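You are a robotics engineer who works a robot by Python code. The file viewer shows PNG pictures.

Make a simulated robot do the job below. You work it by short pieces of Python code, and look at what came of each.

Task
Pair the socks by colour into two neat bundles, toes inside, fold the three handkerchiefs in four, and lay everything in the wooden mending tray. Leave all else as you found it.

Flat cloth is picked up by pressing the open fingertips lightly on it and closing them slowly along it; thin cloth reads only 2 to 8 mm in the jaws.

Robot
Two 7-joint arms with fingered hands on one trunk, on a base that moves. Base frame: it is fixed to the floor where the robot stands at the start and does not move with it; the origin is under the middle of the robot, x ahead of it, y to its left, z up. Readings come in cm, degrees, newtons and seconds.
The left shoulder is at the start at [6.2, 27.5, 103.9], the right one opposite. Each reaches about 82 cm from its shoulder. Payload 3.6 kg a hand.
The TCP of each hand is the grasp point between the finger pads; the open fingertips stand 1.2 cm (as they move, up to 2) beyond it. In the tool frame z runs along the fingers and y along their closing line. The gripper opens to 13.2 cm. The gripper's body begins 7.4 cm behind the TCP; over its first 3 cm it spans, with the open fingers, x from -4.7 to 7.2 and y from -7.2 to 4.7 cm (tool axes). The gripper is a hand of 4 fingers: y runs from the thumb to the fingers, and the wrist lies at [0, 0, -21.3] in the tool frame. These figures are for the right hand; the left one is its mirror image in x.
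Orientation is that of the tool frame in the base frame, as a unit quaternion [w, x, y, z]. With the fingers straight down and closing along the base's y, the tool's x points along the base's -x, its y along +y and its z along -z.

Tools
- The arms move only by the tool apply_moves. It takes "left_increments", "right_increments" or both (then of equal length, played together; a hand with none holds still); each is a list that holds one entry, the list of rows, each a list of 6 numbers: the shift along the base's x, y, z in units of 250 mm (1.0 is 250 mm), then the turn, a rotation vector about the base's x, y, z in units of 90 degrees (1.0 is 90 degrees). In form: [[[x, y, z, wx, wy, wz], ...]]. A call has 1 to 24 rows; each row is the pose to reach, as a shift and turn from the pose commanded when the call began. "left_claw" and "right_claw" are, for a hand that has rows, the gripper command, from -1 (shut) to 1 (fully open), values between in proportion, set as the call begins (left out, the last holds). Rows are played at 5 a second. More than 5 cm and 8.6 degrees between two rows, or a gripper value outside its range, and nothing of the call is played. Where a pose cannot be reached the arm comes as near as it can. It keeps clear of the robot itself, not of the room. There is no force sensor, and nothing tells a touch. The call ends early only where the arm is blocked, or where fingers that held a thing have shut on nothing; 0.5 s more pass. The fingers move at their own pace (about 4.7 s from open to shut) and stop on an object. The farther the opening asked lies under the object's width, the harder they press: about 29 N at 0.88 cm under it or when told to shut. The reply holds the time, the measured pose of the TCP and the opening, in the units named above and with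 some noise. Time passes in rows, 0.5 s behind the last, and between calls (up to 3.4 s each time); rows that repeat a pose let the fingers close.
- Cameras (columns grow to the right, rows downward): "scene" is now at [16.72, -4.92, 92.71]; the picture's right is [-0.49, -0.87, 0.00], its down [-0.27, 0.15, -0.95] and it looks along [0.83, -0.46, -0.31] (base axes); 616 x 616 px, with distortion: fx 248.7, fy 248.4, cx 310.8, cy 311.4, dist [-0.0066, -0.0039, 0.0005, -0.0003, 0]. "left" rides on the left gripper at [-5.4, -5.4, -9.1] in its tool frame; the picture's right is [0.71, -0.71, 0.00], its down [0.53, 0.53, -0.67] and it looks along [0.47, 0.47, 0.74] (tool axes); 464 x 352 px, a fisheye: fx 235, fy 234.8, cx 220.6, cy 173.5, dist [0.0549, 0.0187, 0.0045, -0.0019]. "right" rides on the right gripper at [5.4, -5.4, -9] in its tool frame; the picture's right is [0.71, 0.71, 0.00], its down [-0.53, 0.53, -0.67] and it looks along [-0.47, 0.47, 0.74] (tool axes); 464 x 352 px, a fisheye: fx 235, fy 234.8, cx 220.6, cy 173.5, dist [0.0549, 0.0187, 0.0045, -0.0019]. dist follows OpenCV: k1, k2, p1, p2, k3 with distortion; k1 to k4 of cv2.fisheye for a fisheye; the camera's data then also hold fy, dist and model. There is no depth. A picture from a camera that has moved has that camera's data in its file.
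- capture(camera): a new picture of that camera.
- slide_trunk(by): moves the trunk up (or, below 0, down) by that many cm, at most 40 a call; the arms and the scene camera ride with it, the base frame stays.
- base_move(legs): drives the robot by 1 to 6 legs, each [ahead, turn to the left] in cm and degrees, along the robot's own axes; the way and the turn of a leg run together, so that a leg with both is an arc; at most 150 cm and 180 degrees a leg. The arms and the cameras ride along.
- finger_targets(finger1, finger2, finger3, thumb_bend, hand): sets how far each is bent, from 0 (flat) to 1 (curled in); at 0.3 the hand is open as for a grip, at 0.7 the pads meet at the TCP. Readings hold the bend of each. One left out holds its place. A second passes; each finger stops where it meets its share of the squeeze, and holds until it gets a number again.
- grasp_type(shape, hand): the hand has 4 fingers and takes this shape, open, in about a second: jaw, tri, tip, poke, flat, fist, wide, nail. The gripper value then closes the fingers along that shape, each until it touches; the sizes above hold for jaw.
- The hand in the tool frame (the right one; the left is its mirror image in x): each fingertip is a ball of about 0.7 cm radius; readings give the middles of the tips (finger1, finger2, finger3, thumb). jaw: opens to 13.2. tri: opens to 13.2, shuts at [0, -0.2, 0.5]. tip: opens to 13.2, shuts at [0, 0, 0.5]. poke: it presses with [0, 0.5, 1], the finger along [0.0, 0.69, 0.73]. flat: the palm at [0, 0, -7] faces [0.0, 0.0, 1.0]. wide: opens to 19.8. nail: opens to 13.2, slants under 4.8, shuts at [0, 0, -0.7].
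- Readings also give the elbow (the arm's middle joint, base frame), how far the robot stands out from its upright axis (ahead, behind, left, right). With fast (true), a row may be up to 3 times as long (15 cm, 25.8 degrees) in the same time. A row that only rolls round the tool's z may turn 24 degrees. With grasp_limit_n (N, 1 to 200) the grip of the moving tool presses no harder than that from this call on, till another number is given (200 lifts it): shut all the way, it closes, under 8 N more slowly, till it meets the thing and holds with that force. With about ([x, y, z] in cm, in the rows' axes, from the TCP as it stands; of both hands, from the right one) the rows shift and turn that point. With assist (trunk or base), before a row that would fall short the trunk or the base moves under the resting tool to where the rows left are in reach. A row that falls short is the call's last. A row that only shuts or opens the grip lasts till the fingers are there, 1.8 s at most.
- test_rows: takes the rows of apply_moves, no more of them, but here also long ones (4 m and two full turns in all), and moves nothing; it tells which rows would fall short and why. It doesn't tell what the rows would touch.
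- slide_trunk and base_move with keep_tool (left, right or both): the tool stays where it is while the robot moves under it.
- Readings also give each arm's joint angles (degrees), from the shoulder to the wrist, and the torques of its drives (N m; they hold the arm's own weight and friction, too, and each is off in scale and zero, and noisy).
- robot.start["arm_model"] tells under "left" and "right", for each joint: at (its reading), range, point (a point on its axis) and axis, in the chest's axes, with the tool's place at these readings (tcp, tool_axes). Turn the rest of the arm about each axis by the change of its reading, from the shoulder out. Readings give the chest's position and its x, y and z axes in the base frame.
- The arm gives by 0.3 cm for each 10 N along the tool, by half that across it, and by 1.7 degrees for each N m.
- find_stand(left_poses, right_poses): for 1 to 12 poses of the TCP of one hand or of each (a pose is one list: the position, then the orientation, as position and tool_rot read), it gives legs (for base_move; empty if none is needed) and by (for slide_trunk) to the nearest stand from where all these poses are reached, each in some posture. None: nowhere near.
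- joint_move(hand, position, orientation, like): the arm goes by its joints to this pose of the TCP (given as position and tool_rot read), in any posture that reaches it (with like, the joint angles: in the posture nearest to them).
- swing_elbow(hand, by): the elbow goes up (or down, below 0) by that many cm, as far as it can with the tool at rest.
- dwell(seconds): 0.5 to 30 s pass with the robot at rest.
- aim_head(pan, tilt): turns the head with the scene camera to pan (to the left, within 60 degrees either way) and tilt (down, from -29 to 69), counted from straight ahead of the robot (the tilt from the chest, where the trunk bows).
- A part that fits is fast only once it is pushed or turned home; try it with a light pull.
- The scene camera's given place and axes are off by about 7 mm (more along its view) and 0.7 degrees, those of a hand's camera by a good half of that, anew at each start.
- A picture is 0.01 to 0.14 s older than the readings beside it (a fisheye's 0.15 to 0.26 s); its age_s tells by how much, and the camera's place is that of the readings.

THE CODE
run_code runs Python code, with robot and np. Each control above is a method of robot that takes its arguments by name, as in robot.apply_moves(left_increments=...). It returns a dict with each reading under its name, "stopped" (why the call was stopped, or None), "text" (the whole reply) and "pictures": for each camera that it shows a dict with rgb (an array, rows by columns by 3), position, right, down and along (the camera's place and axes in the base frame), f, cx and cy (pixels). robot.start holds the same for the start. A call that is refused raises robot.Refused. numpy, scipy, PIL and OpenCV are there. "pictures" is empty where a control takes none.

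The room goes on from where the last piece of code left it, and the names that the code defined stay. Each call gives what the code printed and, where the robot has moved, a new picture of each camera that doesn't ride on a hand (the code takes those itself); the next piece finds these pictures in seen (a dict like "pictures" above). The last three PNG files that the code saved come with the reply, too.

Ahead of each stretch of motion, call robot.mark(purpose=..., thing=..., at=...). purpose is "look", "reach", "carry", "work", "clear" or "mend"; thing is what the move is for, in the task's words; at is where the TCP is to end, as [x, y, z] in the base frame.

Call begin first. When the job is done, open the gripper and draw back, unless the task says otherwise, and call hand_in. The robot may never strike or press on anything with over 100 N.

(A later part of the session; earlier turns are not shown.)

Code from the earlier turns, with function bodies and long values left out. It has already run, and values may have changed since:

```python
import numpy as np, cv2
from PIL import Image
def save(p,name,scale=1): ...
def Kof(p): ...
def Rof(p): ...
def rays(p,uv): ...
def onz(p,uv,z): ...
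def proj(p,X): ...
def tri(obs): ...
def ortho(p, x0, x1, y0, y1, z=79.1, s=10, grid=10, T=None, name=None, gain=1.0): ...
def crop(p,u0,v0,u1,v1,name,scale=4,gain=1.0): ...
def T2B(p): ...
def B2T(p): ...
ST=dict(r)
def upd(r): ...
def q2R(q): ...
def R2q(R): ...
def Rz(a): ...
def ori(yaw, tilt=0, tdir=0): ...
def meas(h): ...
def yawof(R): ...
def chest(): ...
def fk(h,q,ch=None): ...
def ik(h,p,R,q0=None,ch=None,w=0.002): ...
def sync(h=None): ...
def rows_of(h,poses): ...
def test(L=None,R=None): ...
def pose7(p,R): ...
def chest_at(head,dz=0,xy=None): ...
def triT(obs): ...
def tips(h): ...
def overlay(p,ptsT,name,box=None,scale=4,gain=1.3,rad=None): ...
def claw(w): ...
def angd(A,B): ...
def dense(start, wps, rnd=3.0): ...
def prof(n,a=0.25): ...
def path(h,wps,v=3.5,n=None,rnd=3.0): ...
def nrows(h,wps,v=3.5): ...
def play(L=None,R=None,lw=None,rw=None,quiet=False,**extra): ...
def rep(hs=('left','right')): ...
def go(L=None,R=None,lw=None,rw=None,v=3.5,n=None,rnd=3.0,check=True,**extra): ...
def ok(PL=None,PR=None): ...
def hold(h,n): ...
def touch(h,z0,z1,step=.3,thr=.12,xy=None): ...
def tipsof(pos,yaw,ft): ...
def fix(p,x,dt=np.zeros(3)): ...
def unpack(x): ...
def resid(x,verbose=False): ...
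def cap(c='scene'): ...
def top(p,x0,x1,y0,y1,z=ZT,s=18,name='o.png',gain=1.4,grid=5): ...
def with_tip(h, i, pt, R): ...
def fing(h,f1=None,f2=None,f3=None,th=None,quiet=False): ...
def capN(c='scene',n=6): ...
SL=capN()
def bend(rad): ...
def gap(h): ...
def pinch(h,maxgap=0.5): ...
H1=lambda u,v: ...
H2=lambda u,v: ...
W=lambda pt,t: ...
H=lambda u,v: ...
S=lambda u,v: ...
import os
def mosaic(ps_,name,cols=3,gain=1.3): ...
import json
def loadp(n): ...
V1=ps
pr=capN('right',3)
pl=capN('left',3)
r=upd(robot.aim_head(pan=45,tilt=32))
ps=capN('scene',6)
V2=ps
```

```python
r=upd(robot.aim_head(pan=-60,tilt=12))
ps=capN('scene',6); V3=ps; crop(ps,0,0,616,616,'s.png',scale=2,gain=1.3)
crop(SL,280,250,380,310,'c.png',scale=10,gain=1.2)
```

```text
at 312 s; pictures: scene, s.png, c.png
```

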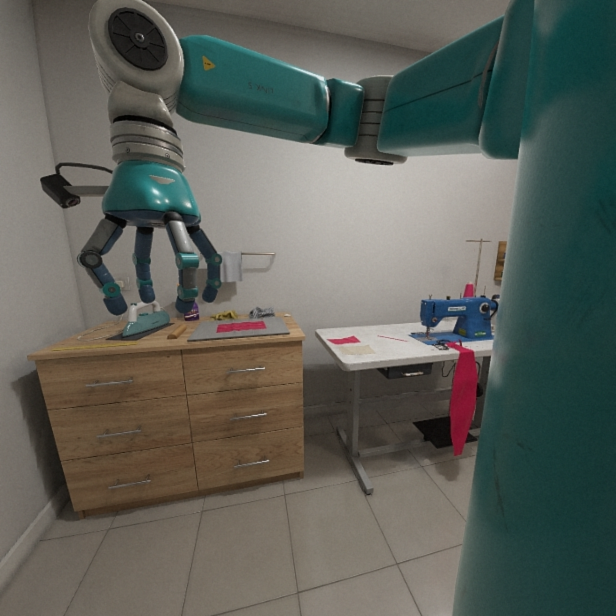

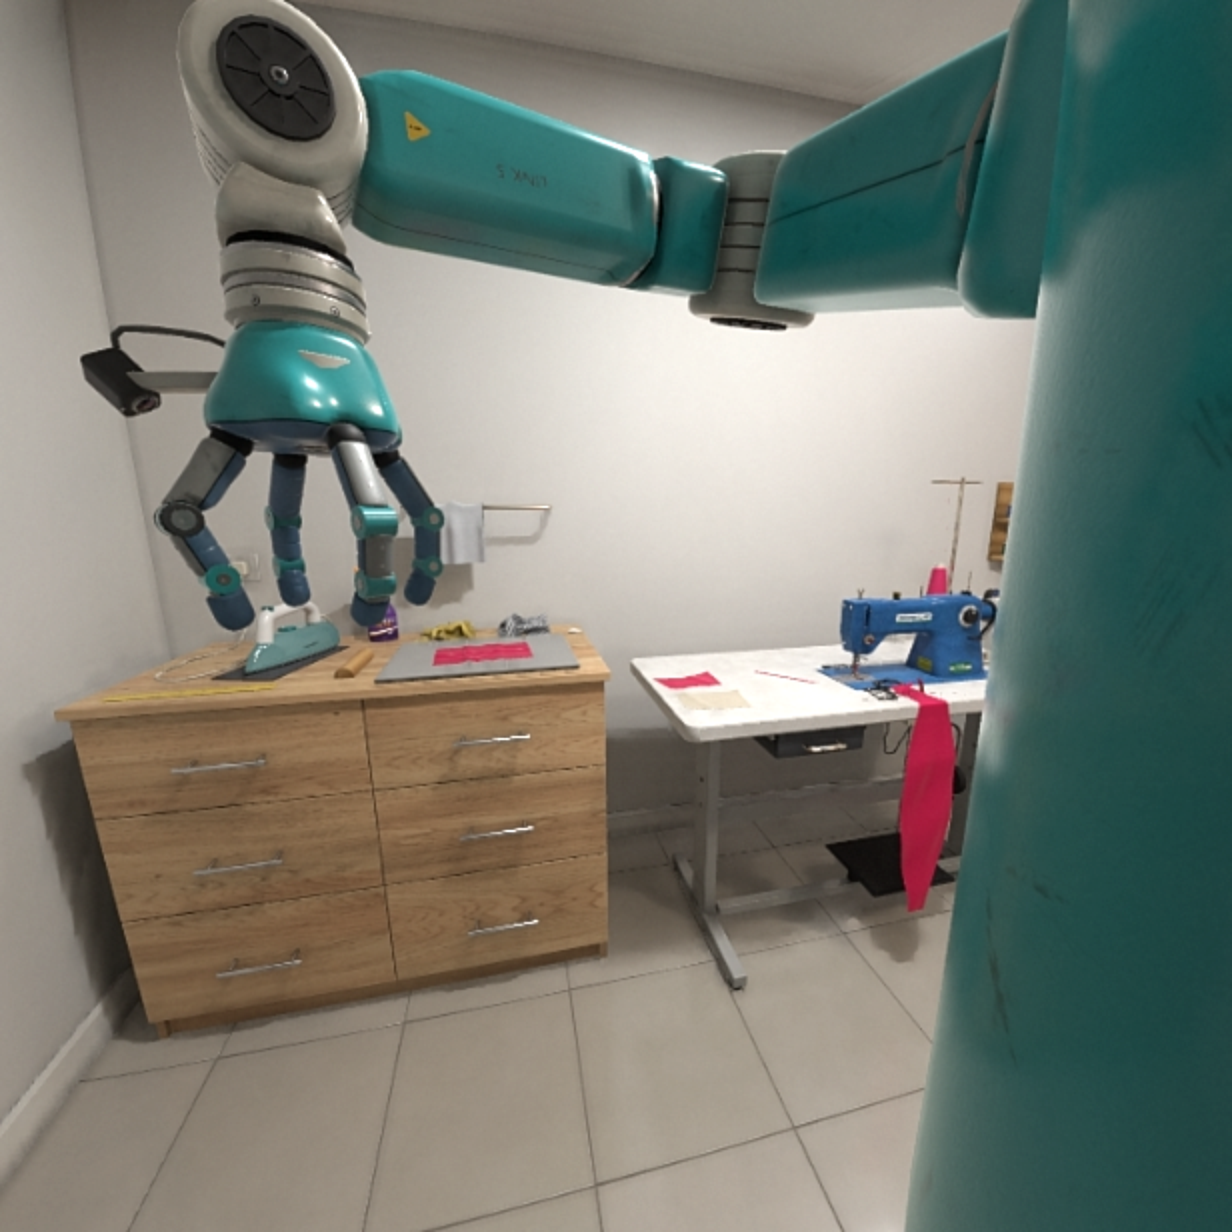

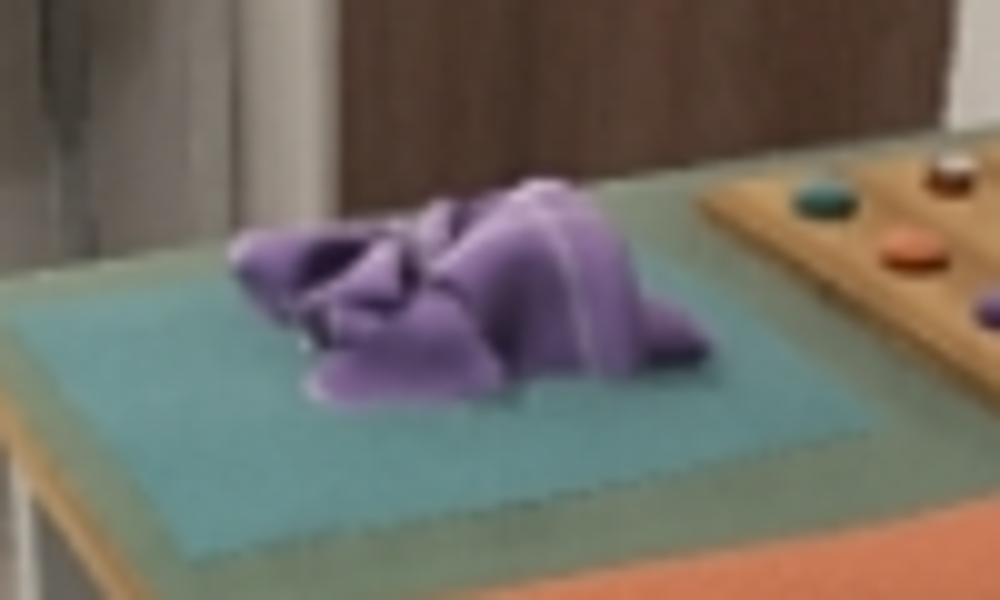

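```python
sc=[f[:-5] for f in sorted(os.listdir('pics')) if f.endswith('scene.json')]
rows=[]
for n in sc:
    d=json.load(open(f'pics/{n}.json')); rows.append((n,np.round(B2T(d['position']),1).tolist(),np.round(d['along'],3).tolist()))
last=None
for r_ in rows:
    if last is None or np.abs(np.array(r_[1])-last[1]).max()>0.3 or np.abs(np.array(r_[2])-last[2]).max()>0.01: print(r_)
    last=r_
print(rows[-1])
```

```text
('000_scene', [-24.5, -19.1, 92.7], [0.83, -0.462, -0.312])
('007_scene', [-25.7, -18.9, 114.6], [0.669, -0.372, -0.644])
('012_scene', [-17.0, -22.6, 114.6], [0.55, -0.533, -0.643])
('015_scene', [-8.4, -22.9, 114.6], [0.551, -0.532, -0.644])
('019_scene', [-11.6, -26.7, 115.4], [0.214, -0.79, -0.574])
('024_scene', [-8.6, -20.6, 112.8], [0.533, -0.307, -0.788])
('069_scene', [-8.6, -18.7, 113.1], [0.555, -0.321, -0.767])
('266_scene', [-12.8, -7.5, 116.2], [0.521, 0.691, -0.502])
('275_scene', [-8.6, -18.8, 113.1], [0.555, -0.322, -0.766])
('564_scene', [-51.7, -48.8, 117.6], [-0.926, 0.036, -0.377])
('576_scene', [-41.5, -56.2, 115.9], [-0.179, -0.829, -0.529])
('584_scene', [-51.8, -44.4, 119.4], [-0.87, 0.446, -0.208])
('590_scene', [-51.8, -44.4, 119.4], [-0.87, 0.446, -0.208])
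at 312 s; pictures: none, as the robot has not moved
```

```python
def avg(names):
    P=[loadp(n) for n in names]; d=dict(P[0]); d['rgb']=np.mean([p['rgb'] for p in P],0); return d
ids=[int(n[:3]) for n in sc]
print([i for i in ids if 69<=i<=100],[i for i in ids if 530<=i<564])
A=avg([f'{i:03d}_scene' for i in ids if 69<=i<=72]); B=avg([f'{i:03d}_scene' for i in ids if 545<=i<564][-8:])
def cr(p,b,s=8,g=1.5): 
    a=np.clip(p['rgb'][b[1]:b[3],b[0]:b[2]]*g,0,255).astype(np.uint8); return cv2.resize(a,None,fx=s,fy=s,interpolation=cv2.INTER_CUBIC)
b1=(335,170,435,230); b2=(455,205,555,265)
Image.fromarray(np.vstack([np.hstack([cr(A,b1,7),cr(B,b1,7)]),np.hstack([cr(A,b2,7),cr(B,b2,7)])])).save('c.png')
```

```text
[69, 71, 73, 79, 81, 86, 88, 91, 94, 97, 100] [533, 534, 535, 536, 541, 548, 549, 550, 551, 552, 553, 554, 555]
at 312 s; pictures: c.png
```

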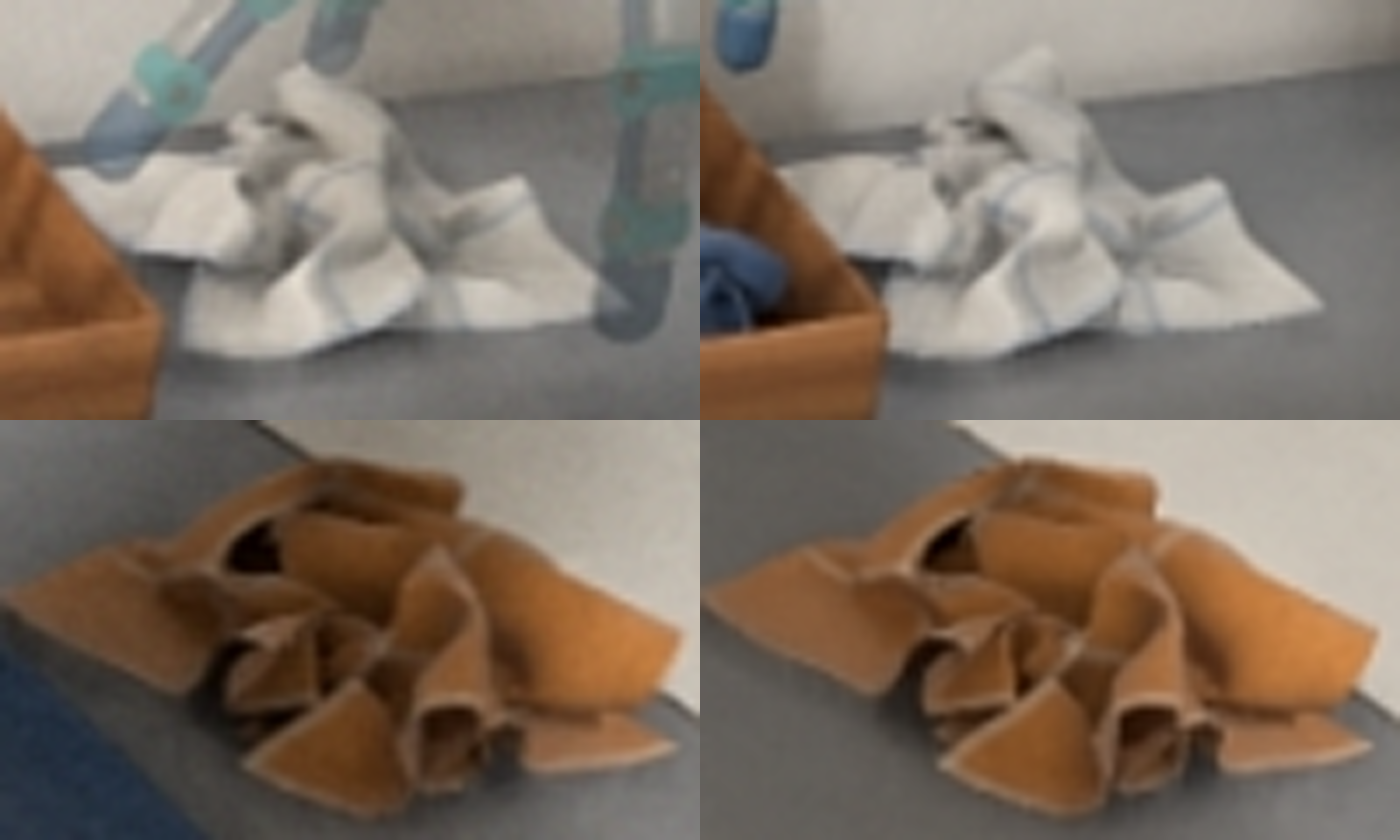

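```python
def basepose():
    x,y,h=ST['robot x, y, heading']; p=B2T([x,y,0]); return np.round([p[0],p[1],((h+14.6+180)%360)-180],1)
print(basepose())
robot.mark(purpose='look',thing='handkerchiefs',at=list(T2B([-50,15,116])))
r=upd(robot.aim_head(pan=0,tilt=22))
r=upd(robot.base_move(legs=[[0,-105]])); print(r['stopped'],basepose()); sync()
ps=capN('scene',6); V4=ps; crop(ps,0,0,616,616,'s.png',scale=2,gain=1.2)
```

```text
[ -37.1  -40.9 -132.8]
stopped in leg 1: the robot was blocked; the commanded pose is now the measured one [ -36.8  -41.2 -140.9]
at 317 s; pictures: scene, s.png
```

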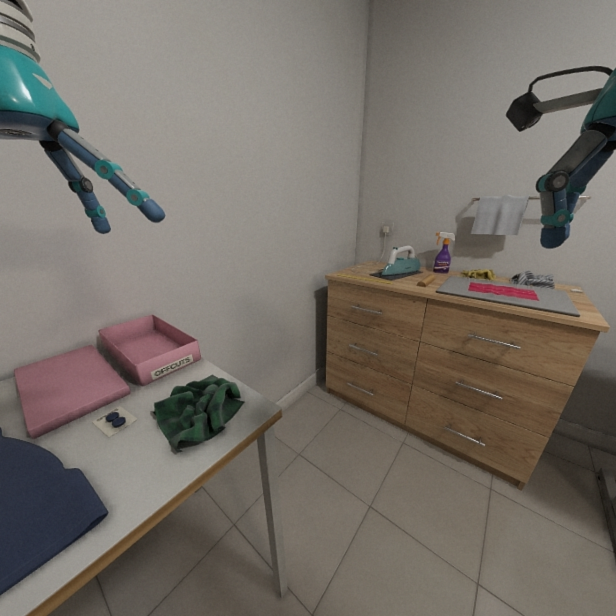

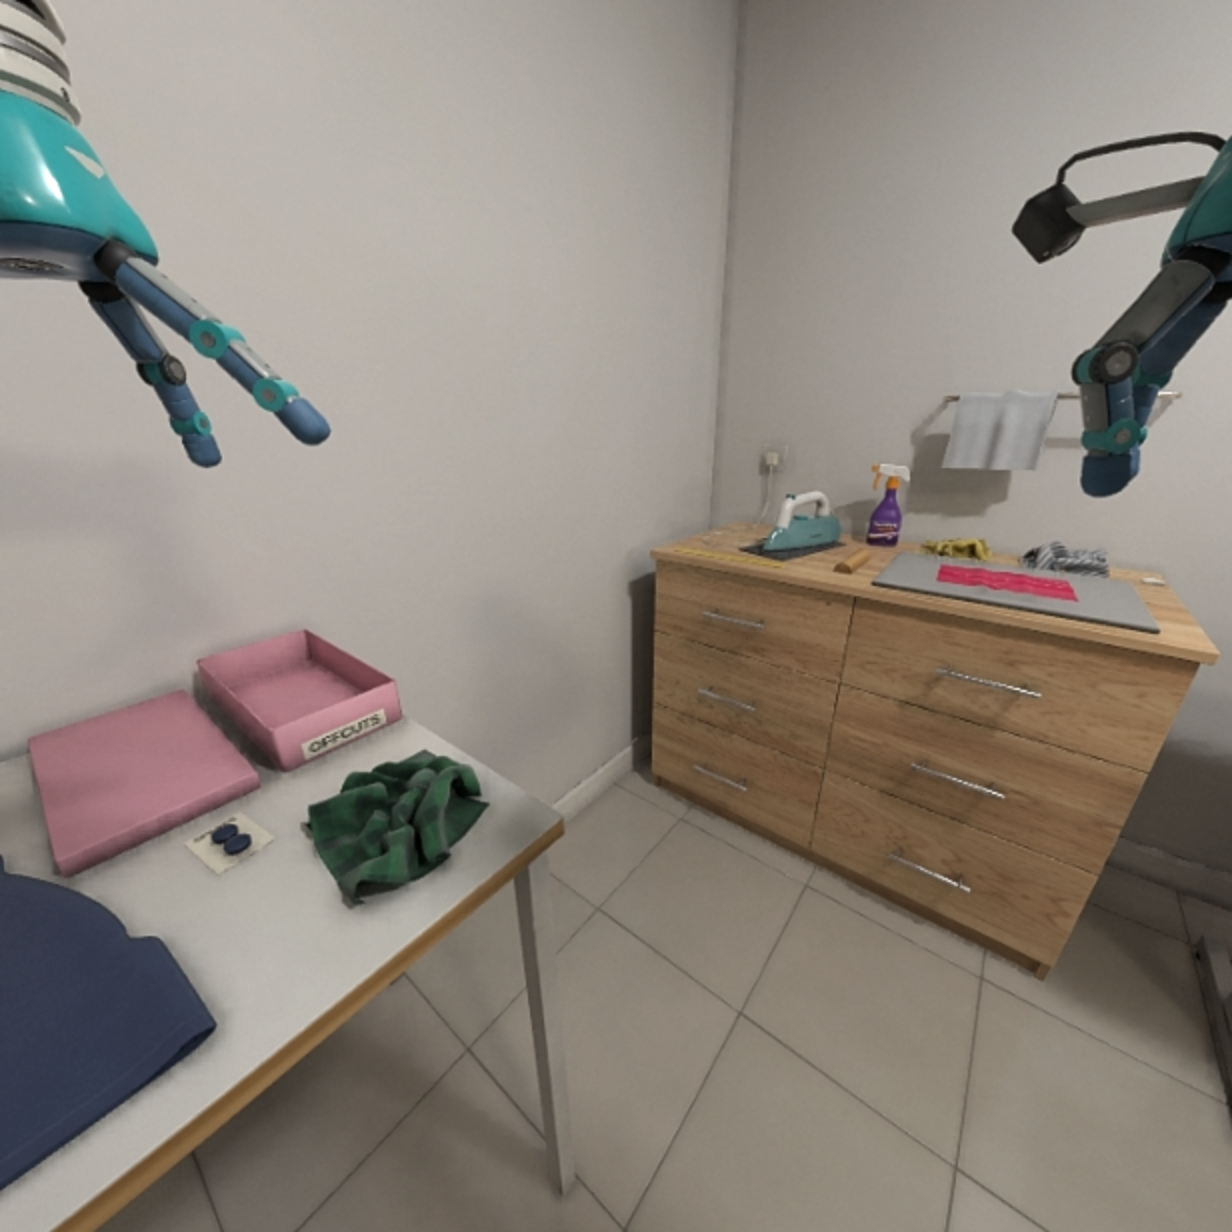

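```python
print(r['text'][:600]); print(ST['stands out'])
pr=capN('right',3); crop(pr,0,0,464,352,'r.png',scale=2,gain=1.4)
pl=capN('left',3); crop(pl,0,0,464,352,'l.png',scale=2,gain=1.4)
top(pl,-90,40,-100,20,z=0,s=7,name='o.png',gain=1.8,grid=10)
top(pr,-90,40,-100,20,z=0,s=7,name='o2.png',gain=1.8,grid=10)
```

```text
t: 317.4
left_position: [-29.74, -62.69, 116.14]
left_tool_rot: [0.002, 0.502, 0.865, 0.001]
left_width: 13.16
left_shape: tip
left_bend: [0.05, 0.3, 0.06, 0.3]
left_fingertips: [[-9.61, -0.03, -0.97], [0.0, 7.34, 0.48], [9.6, -0.06, -0.92], [-0.07, -7.27, 0.54]]
left_joint angles: [93.3, 66.8, -75.7, 109.2, -74.3, 90.0, 67.5]
left_joint torques: [11.77, 4.15, 6.18, -0.06, -0.02, -0.2, 0.05]
left_elbow: [-5.1, -77.91, 136.9]
right_position: [-47.82, -16.88, 116.06]
right_tool_rot: [0.001, -0.132, 0.991, -0.001]
right_width: 5.56
right_shape: fingers
right_bend: [0.4, 0.46, 0.51, 0.48]
right_fi
[51.0, 26.0, 55.0, 56.0]
at 317 s; pictures: l.png, o.png, o2.png
```

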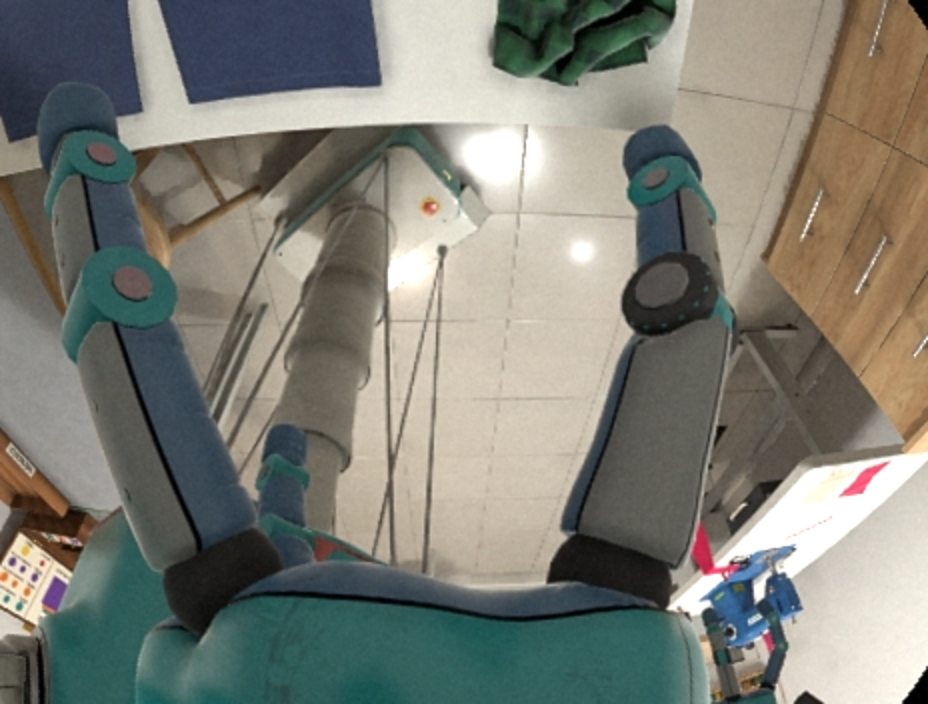

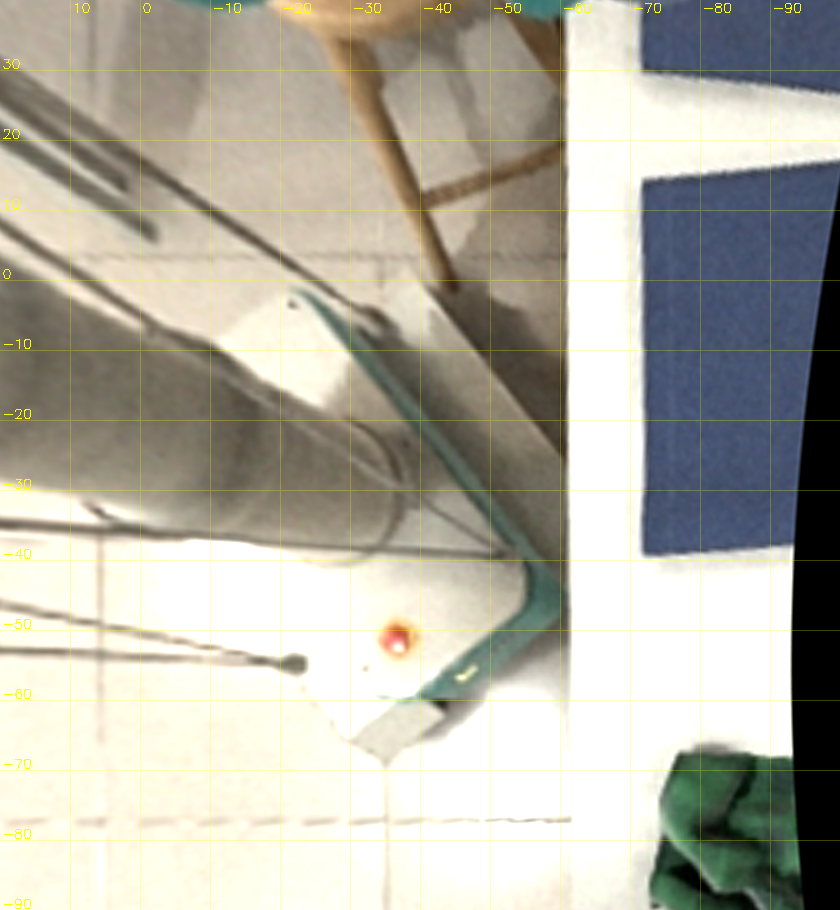

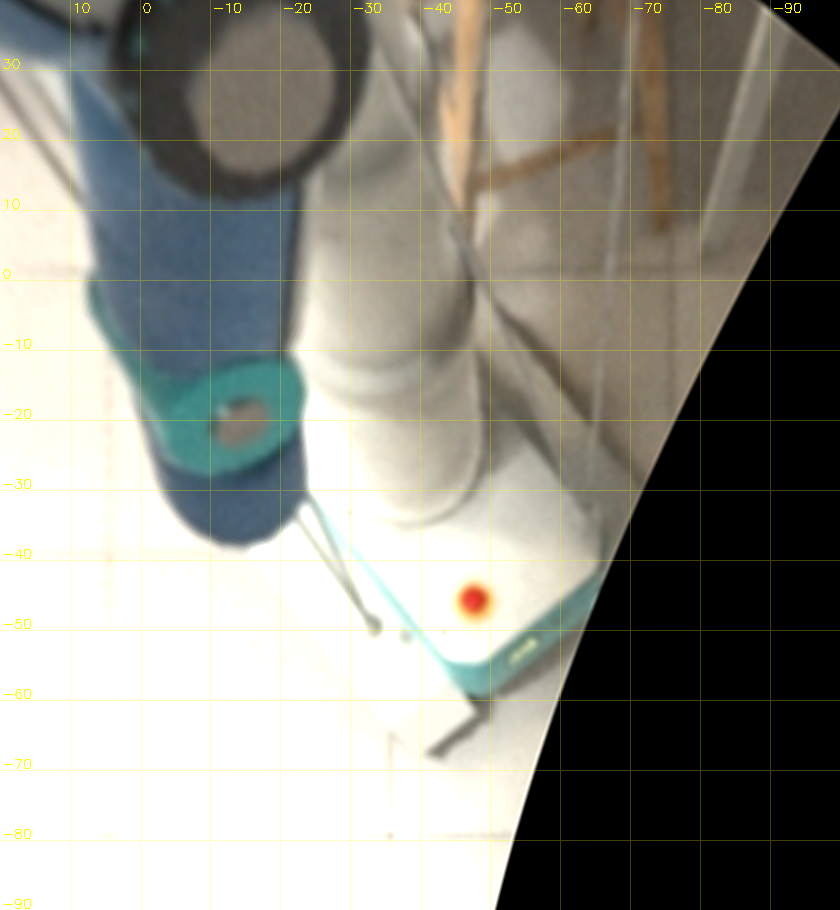

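```python
robot.mark(purpose='mend',thing='base clear of the stool',at=list(T2B([-70,-5,116])))
r=upd(robot.base_move(legs=[[16,0],[12,-25],[0,-75]])); print(r['stopped'],basepose()); sync()
ps=capN('scene',6); V4=ps; crop(ps,0,0,616,616,'s.png',scale=2,gain=1.2)
```

```text
stopped in leg 2: the robot was blocked; the commanded pose is now the measured one [ -56.6  -57.4 -162.2]
at 322 s; pictures: scene, s.png
```

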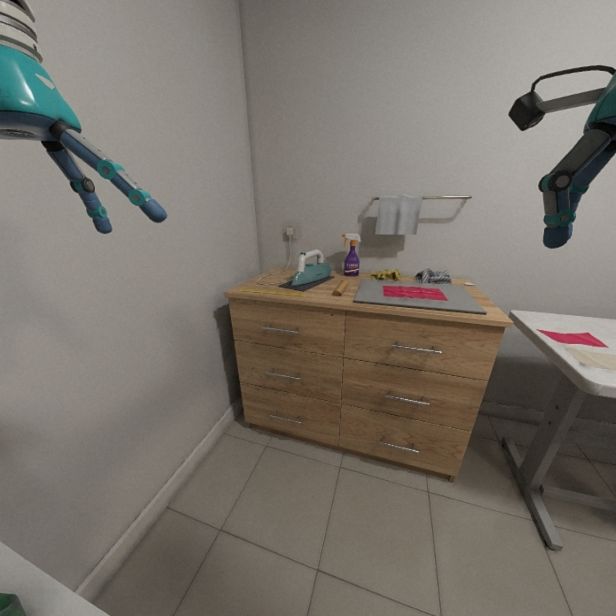

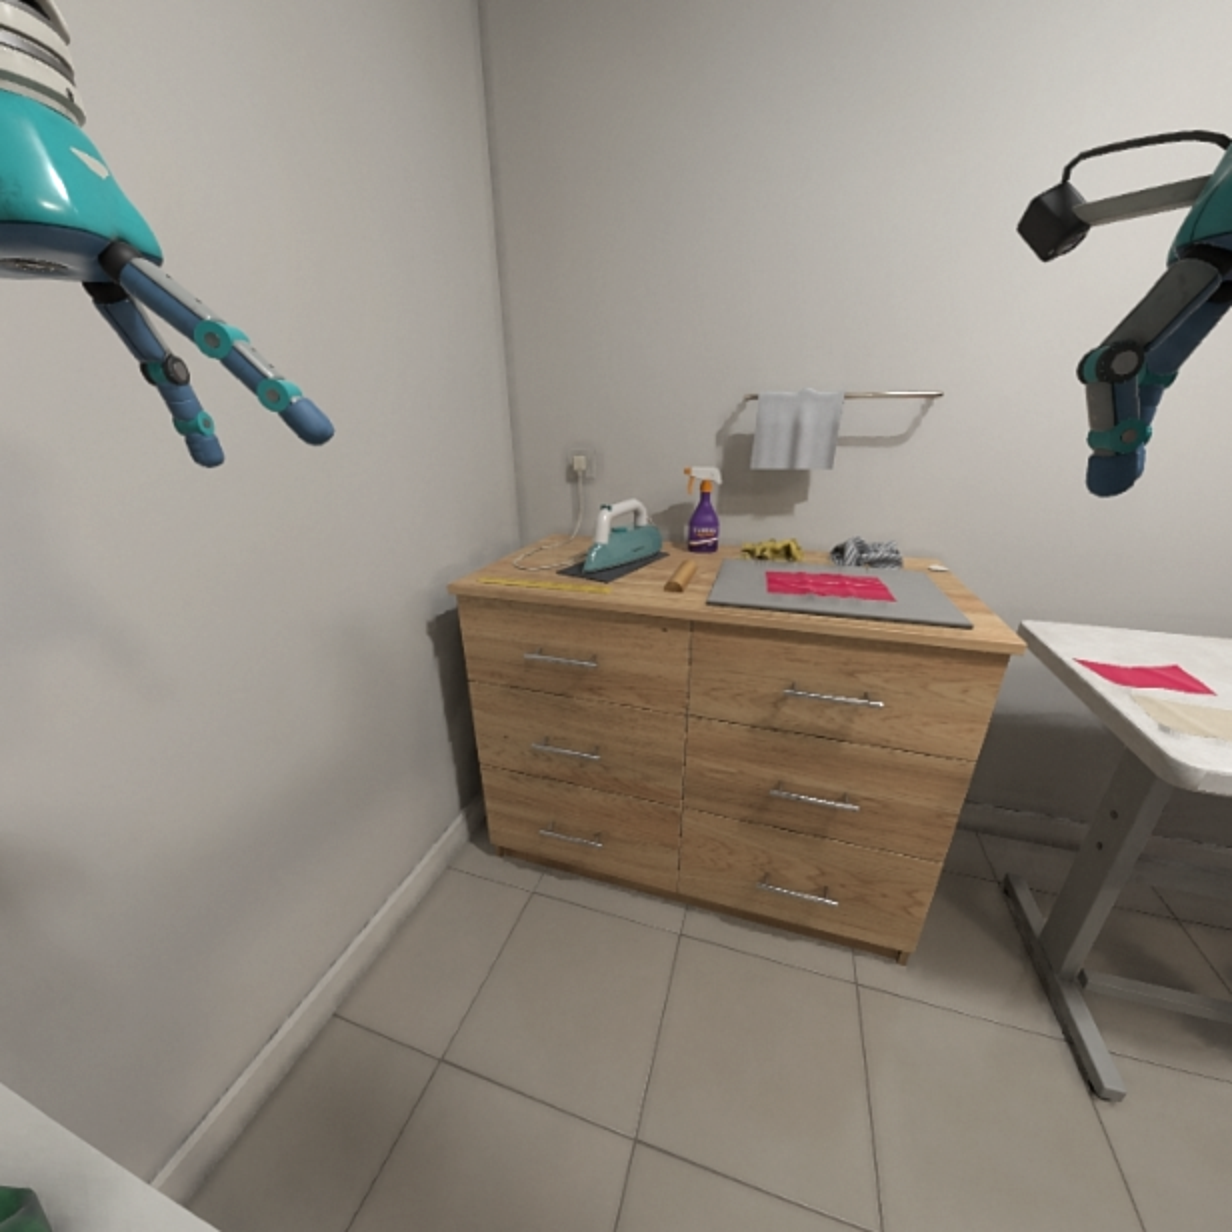

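```python
pr=capN('right',3); crop(pr,0,0,464,352,'r.png',scale=2,gain=1.4)
pl=capN('left',3); crop(pl,0,0,464,352,'l.png',scale=2,gain=1.4)
top(pl,-120,10,-120,0,z=0,s=7,name='o.png',gain=1.3,grid=10)
print(B2T(onz(V2,np.array([[422,556],[177,568]]),0)))
```

```text
[[-77.76 -85.77   0.  ]
 [  4.94 -80.09   0.  ]]
at 322 s; pictures: r.png, l.png, o.png
```

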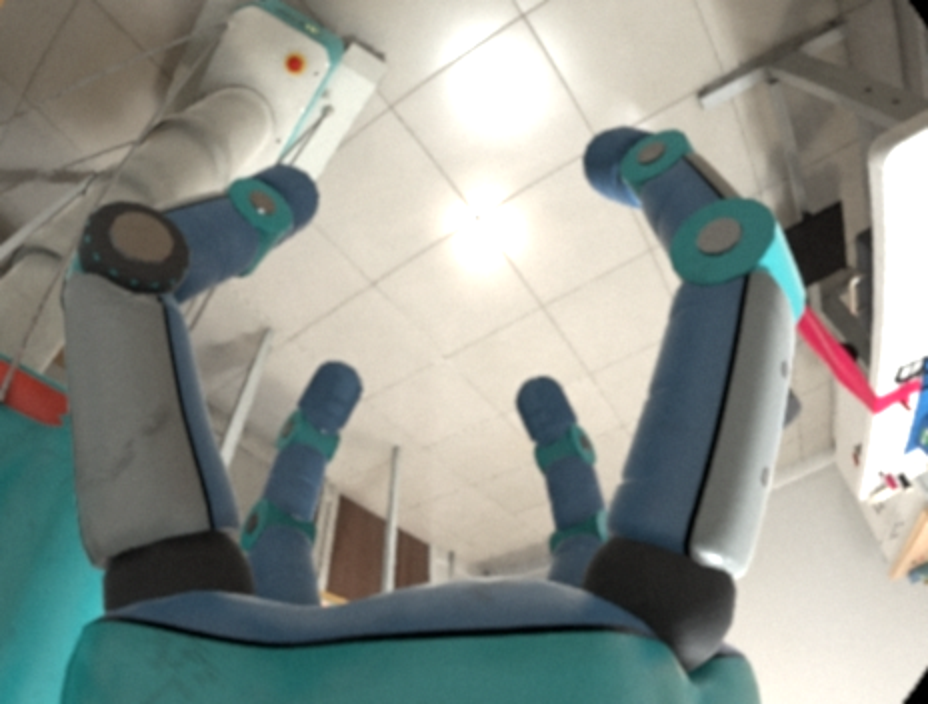

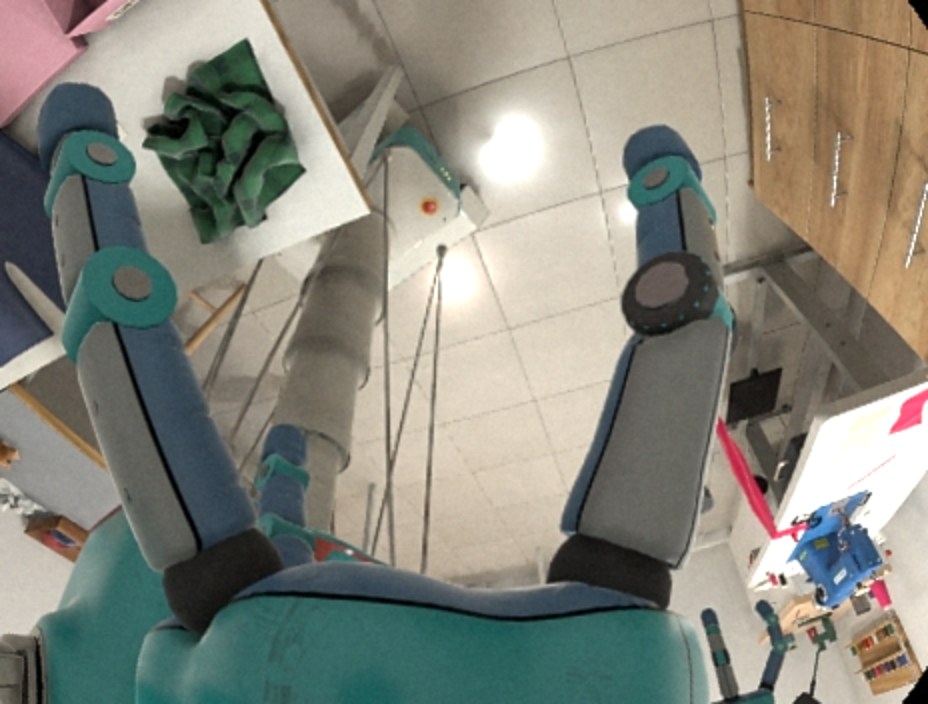

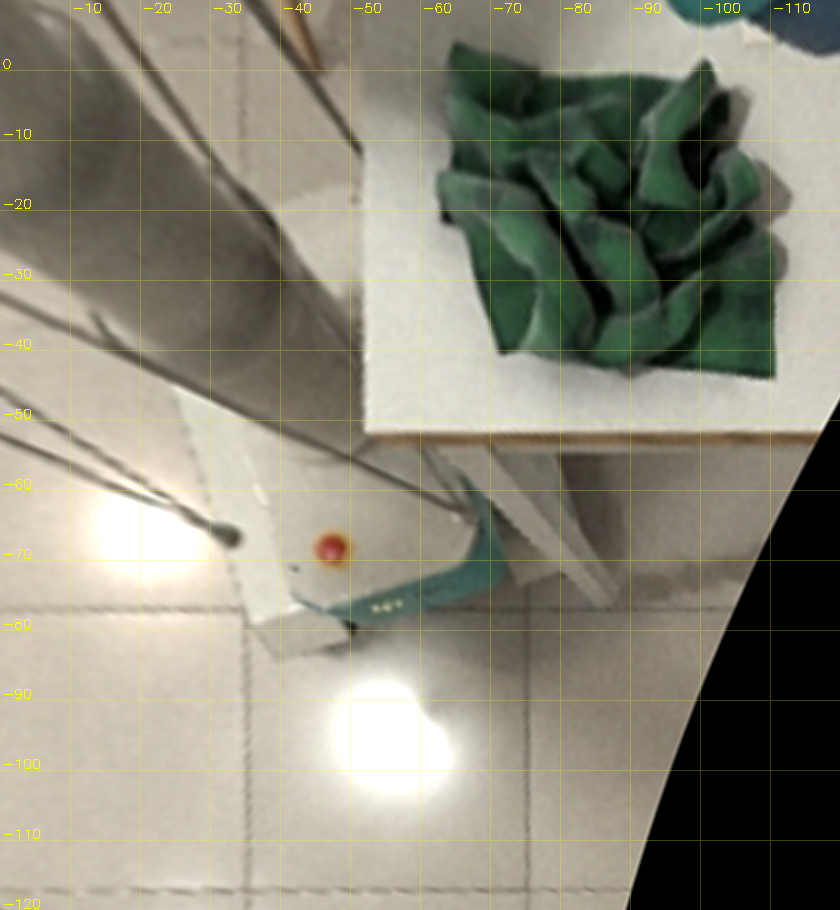

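```python
OBST=dict(stool=(-4.6,-45.8),stool2=(6,-75),legA=(2,-2.6),legB=(2,-82),sideleg=(-76,-86),leftleg=(9,2),leftleg2=(9,80))
def simbase(legs,p=None,creep=0.1,hw=24):
    x,y,h=basepose() if p is None else p; best={k:99 for k in OBST}
    for d,a in legs:
        n=40
        for i in range(n):
            h+=a/n; s=d/n+(-a/n*creep if a<0 else 0)
            x+=s*np.cos(np.radians(h)); y+=s*np.sin(np.radians(h))
            for k,(ox,oy) in OBST.items():
                u=(ox-x)*np.cos(np.radians(h))+(oy-y)*np.sin(np.radians(h)); v=-(ox-x)*np.sin(np.radians(h))+(oy-y)*np.cos(np.radians(h))
                best[k]=min(best[k],np.hypot(max(abs(u)-hw,0),max(abs(v)-hw,0))-2)
    return np.round([x,y,h],1),{k:round(v,1) for k,v in best.items() if v<25}
legs=[[-13,0],[0,-85]]
print(simbase(legs),simbase(legs,creep=0))
robot.mark(purpose='mend',thing='base clear of the table leg',at=list(T2B([-45,5,116])))
r=upd(robot.base_move(legs=legs)); print(r['stopped'],basepose()); sync()
ps=capN('scene',6); V4=ps; crop(ps,0,0,616,616,'s.png',scale=2,gain=1.2)
```

```text
(array([ -51.2,  -50.1, -247.2]), {'stool': np.float64(9.3), 'stool2': np.float64(18.9), 'legB': np.float64(18.6), 'sideleg': np.float64(1.5)}) (array([ -44.2,  -53.4, -247.2]), {'stool': np.float64(4.4), 'stool2': np.float64(18.7), 'legB': np.float64(18.4), 'sideleg': np.float64(1.5)})
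None [-50.1 -55.  112. ]
at 327 s; pictures: scene, s.png
```

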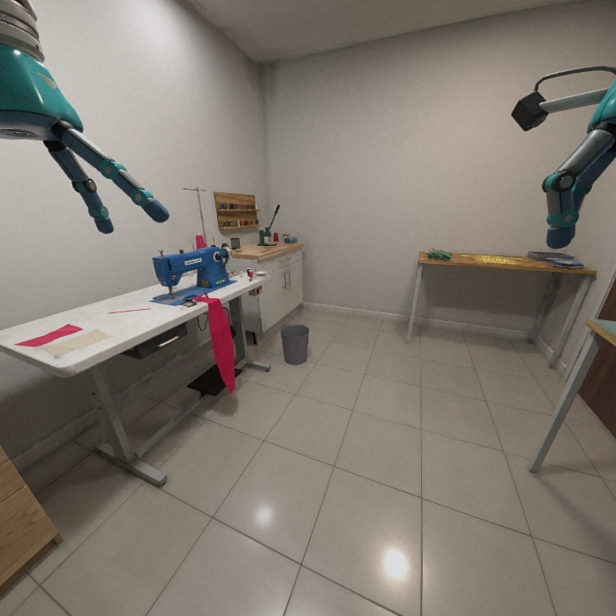

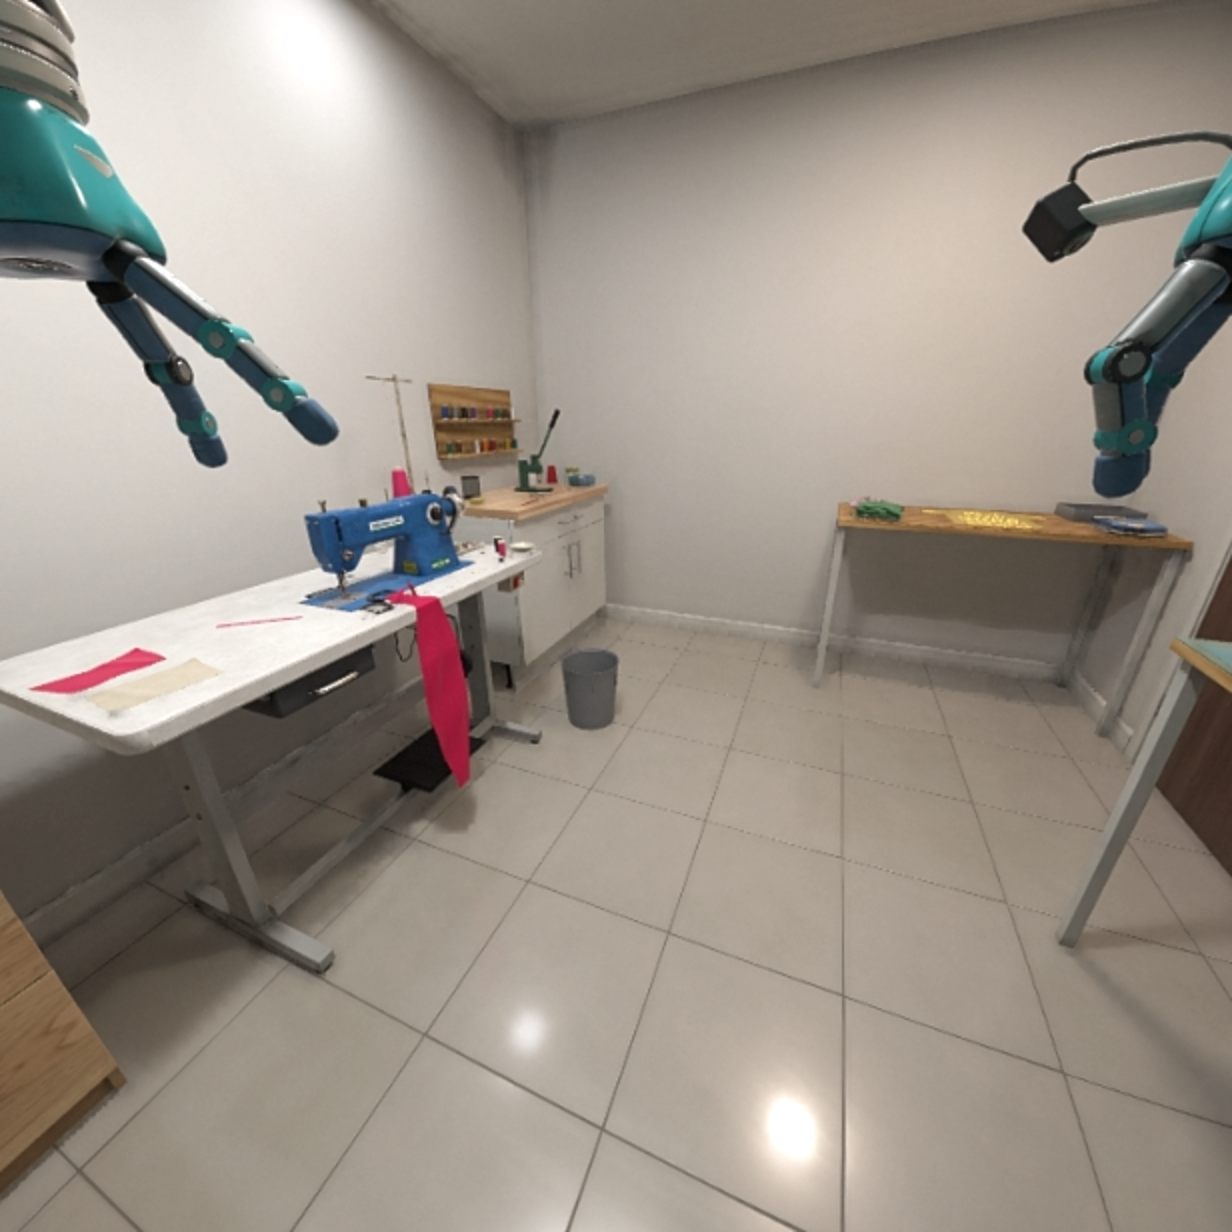

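```python
print(B2T(onz(V4,np.array([[534,472]]),0)))
legs=[[42,-48],[57,0]]
print(simbase(legs),simbase(legs,creep=0))
robot.mark(purpose='reach',thing='lilac handkerchief',at=list(T2B([18,64,116])))
r=upd(robot.aim_head(pan=-28,tilt=42))
r=upd(robot.base_move(legs=legs)); print(r['stopped'],basepose()); sync()
ps=capN('scene',6); V5=ps; crop(ps,0,0,616,616,'s.png',scale=2,gain=1.2)
pr=capN('right',5); R5=pr; crop(pr,0,0,464,352,'r.png',scale=2,gain=1.2)
print(meas('right'))
```

```text
[[13.07 76.99  0.  ]]
(array([-23.1,  41.6,  64. ]), {'stool': np.float64(19.8), 'stool2': np.float64(24.5), 'legA': np.float64(15.9), 'legB': np.float64(23.8), 'sideleg': np.float64(8.1), 'leftleg': np.float64(20.2), 'leftleg2': np.float64(22.5)}) (array([-23.3,  37. ,  64. ]), {'stool': np.float64(19.8), 'stool2': np.float64(24.5), 'legA': np.float64(14.1), 'legB': np.float64(23.7), 'sideleg': np.float64(8.0), 'leftleg': np.float64(18.3)})
None [-23.8  36.7  64.4]
(array([ 16.91,  61.72, 116.01]), array([[ 0.57,  0.82, -0.  ],
       [ 0.82, -0.57,  0.  ],
       [-0.  , -0.  , -1.  ]]))
at 335 s; pictures: scene, s.png, r.png
```

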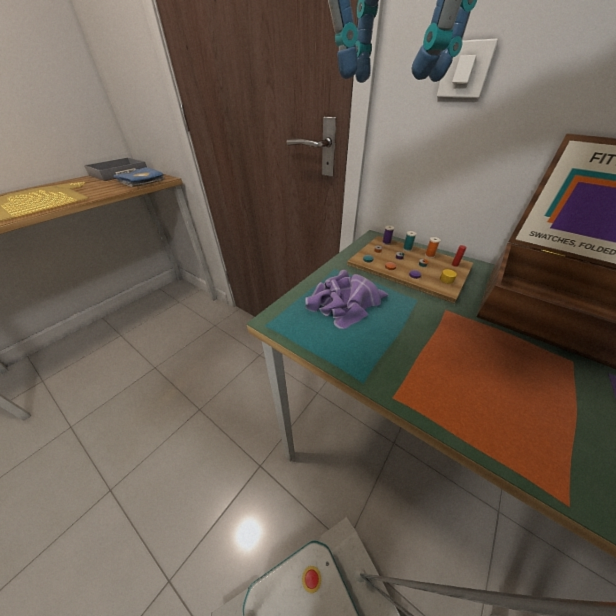

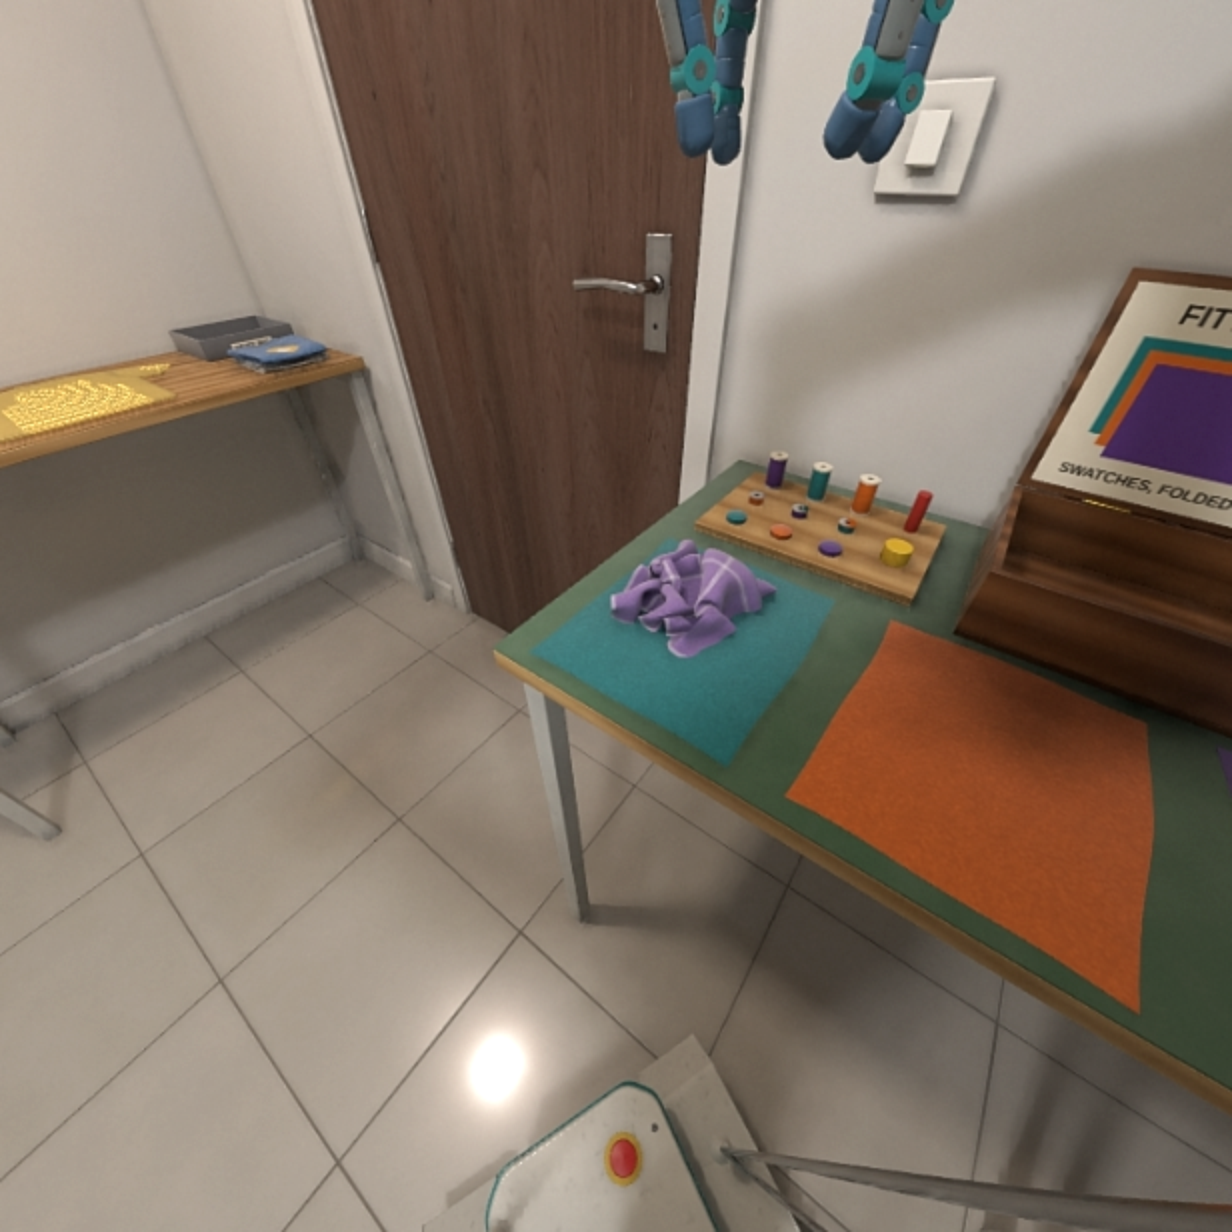

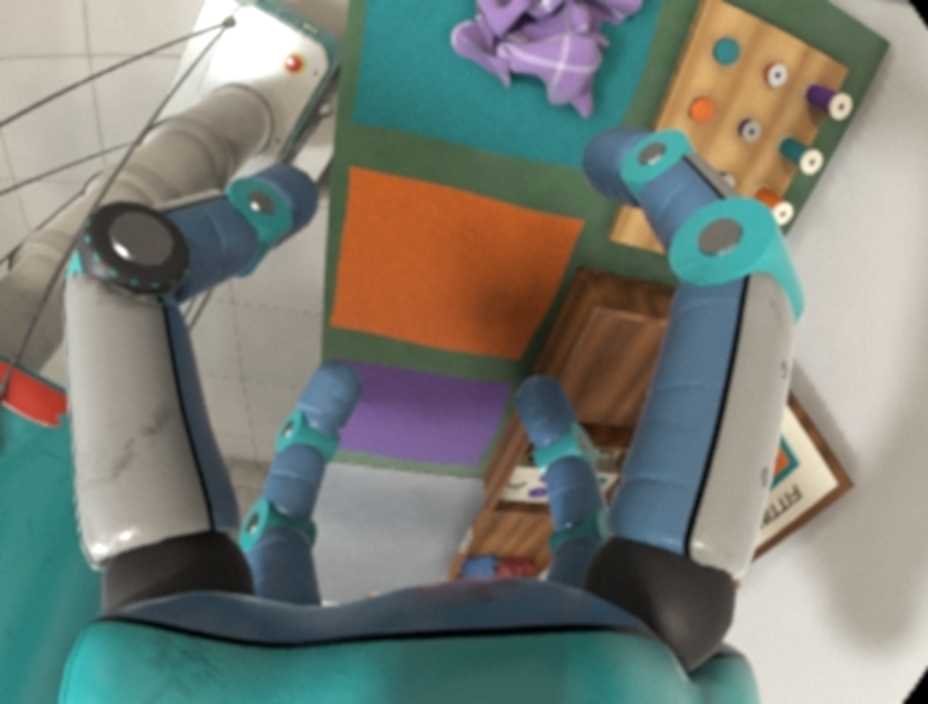

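```python
crop(V5,295,260,395,340,'s.png',scale=10,gain=1.5)
crop(R5,210,0,330,70,'r.png',scale=9,gain=1.2)
for nm,a,b in [('orange NL',(786/2,796/2),(350/2,168/2)),('orange FL',(890/2,620/2),(585/2,220/2)),('teal NR',(728/2,766/2),(352/2,123/2)),('teal FR',(834/2,600/2),(617/2,168/2)),('orange NR',(1141/2,1013/2),(331/2,327/2))]:
    print(nm,triT([(V5,np.array(a)-.5),(R5,np.array(b)-.5)]))
```

```text
orange NL (array([ 9.89, 50.94, 79.96]), array([0.08, 0.08]))
orange FL (array([35.3 , 49.81, 79.6 ]), array([0.06, 0.06]))
teal NR (array([ 9.66, 55.59, 79.94]), array([0.1, 0.1]))
teal FR (array([37.31, 55.93, 78.02]), array([0.08, 0.08]))
orange NR (array([ 8.94, 29.76, 80.01]), array([0.05, 0.05]))
at 335 s; pictures: s.png, r.png
```

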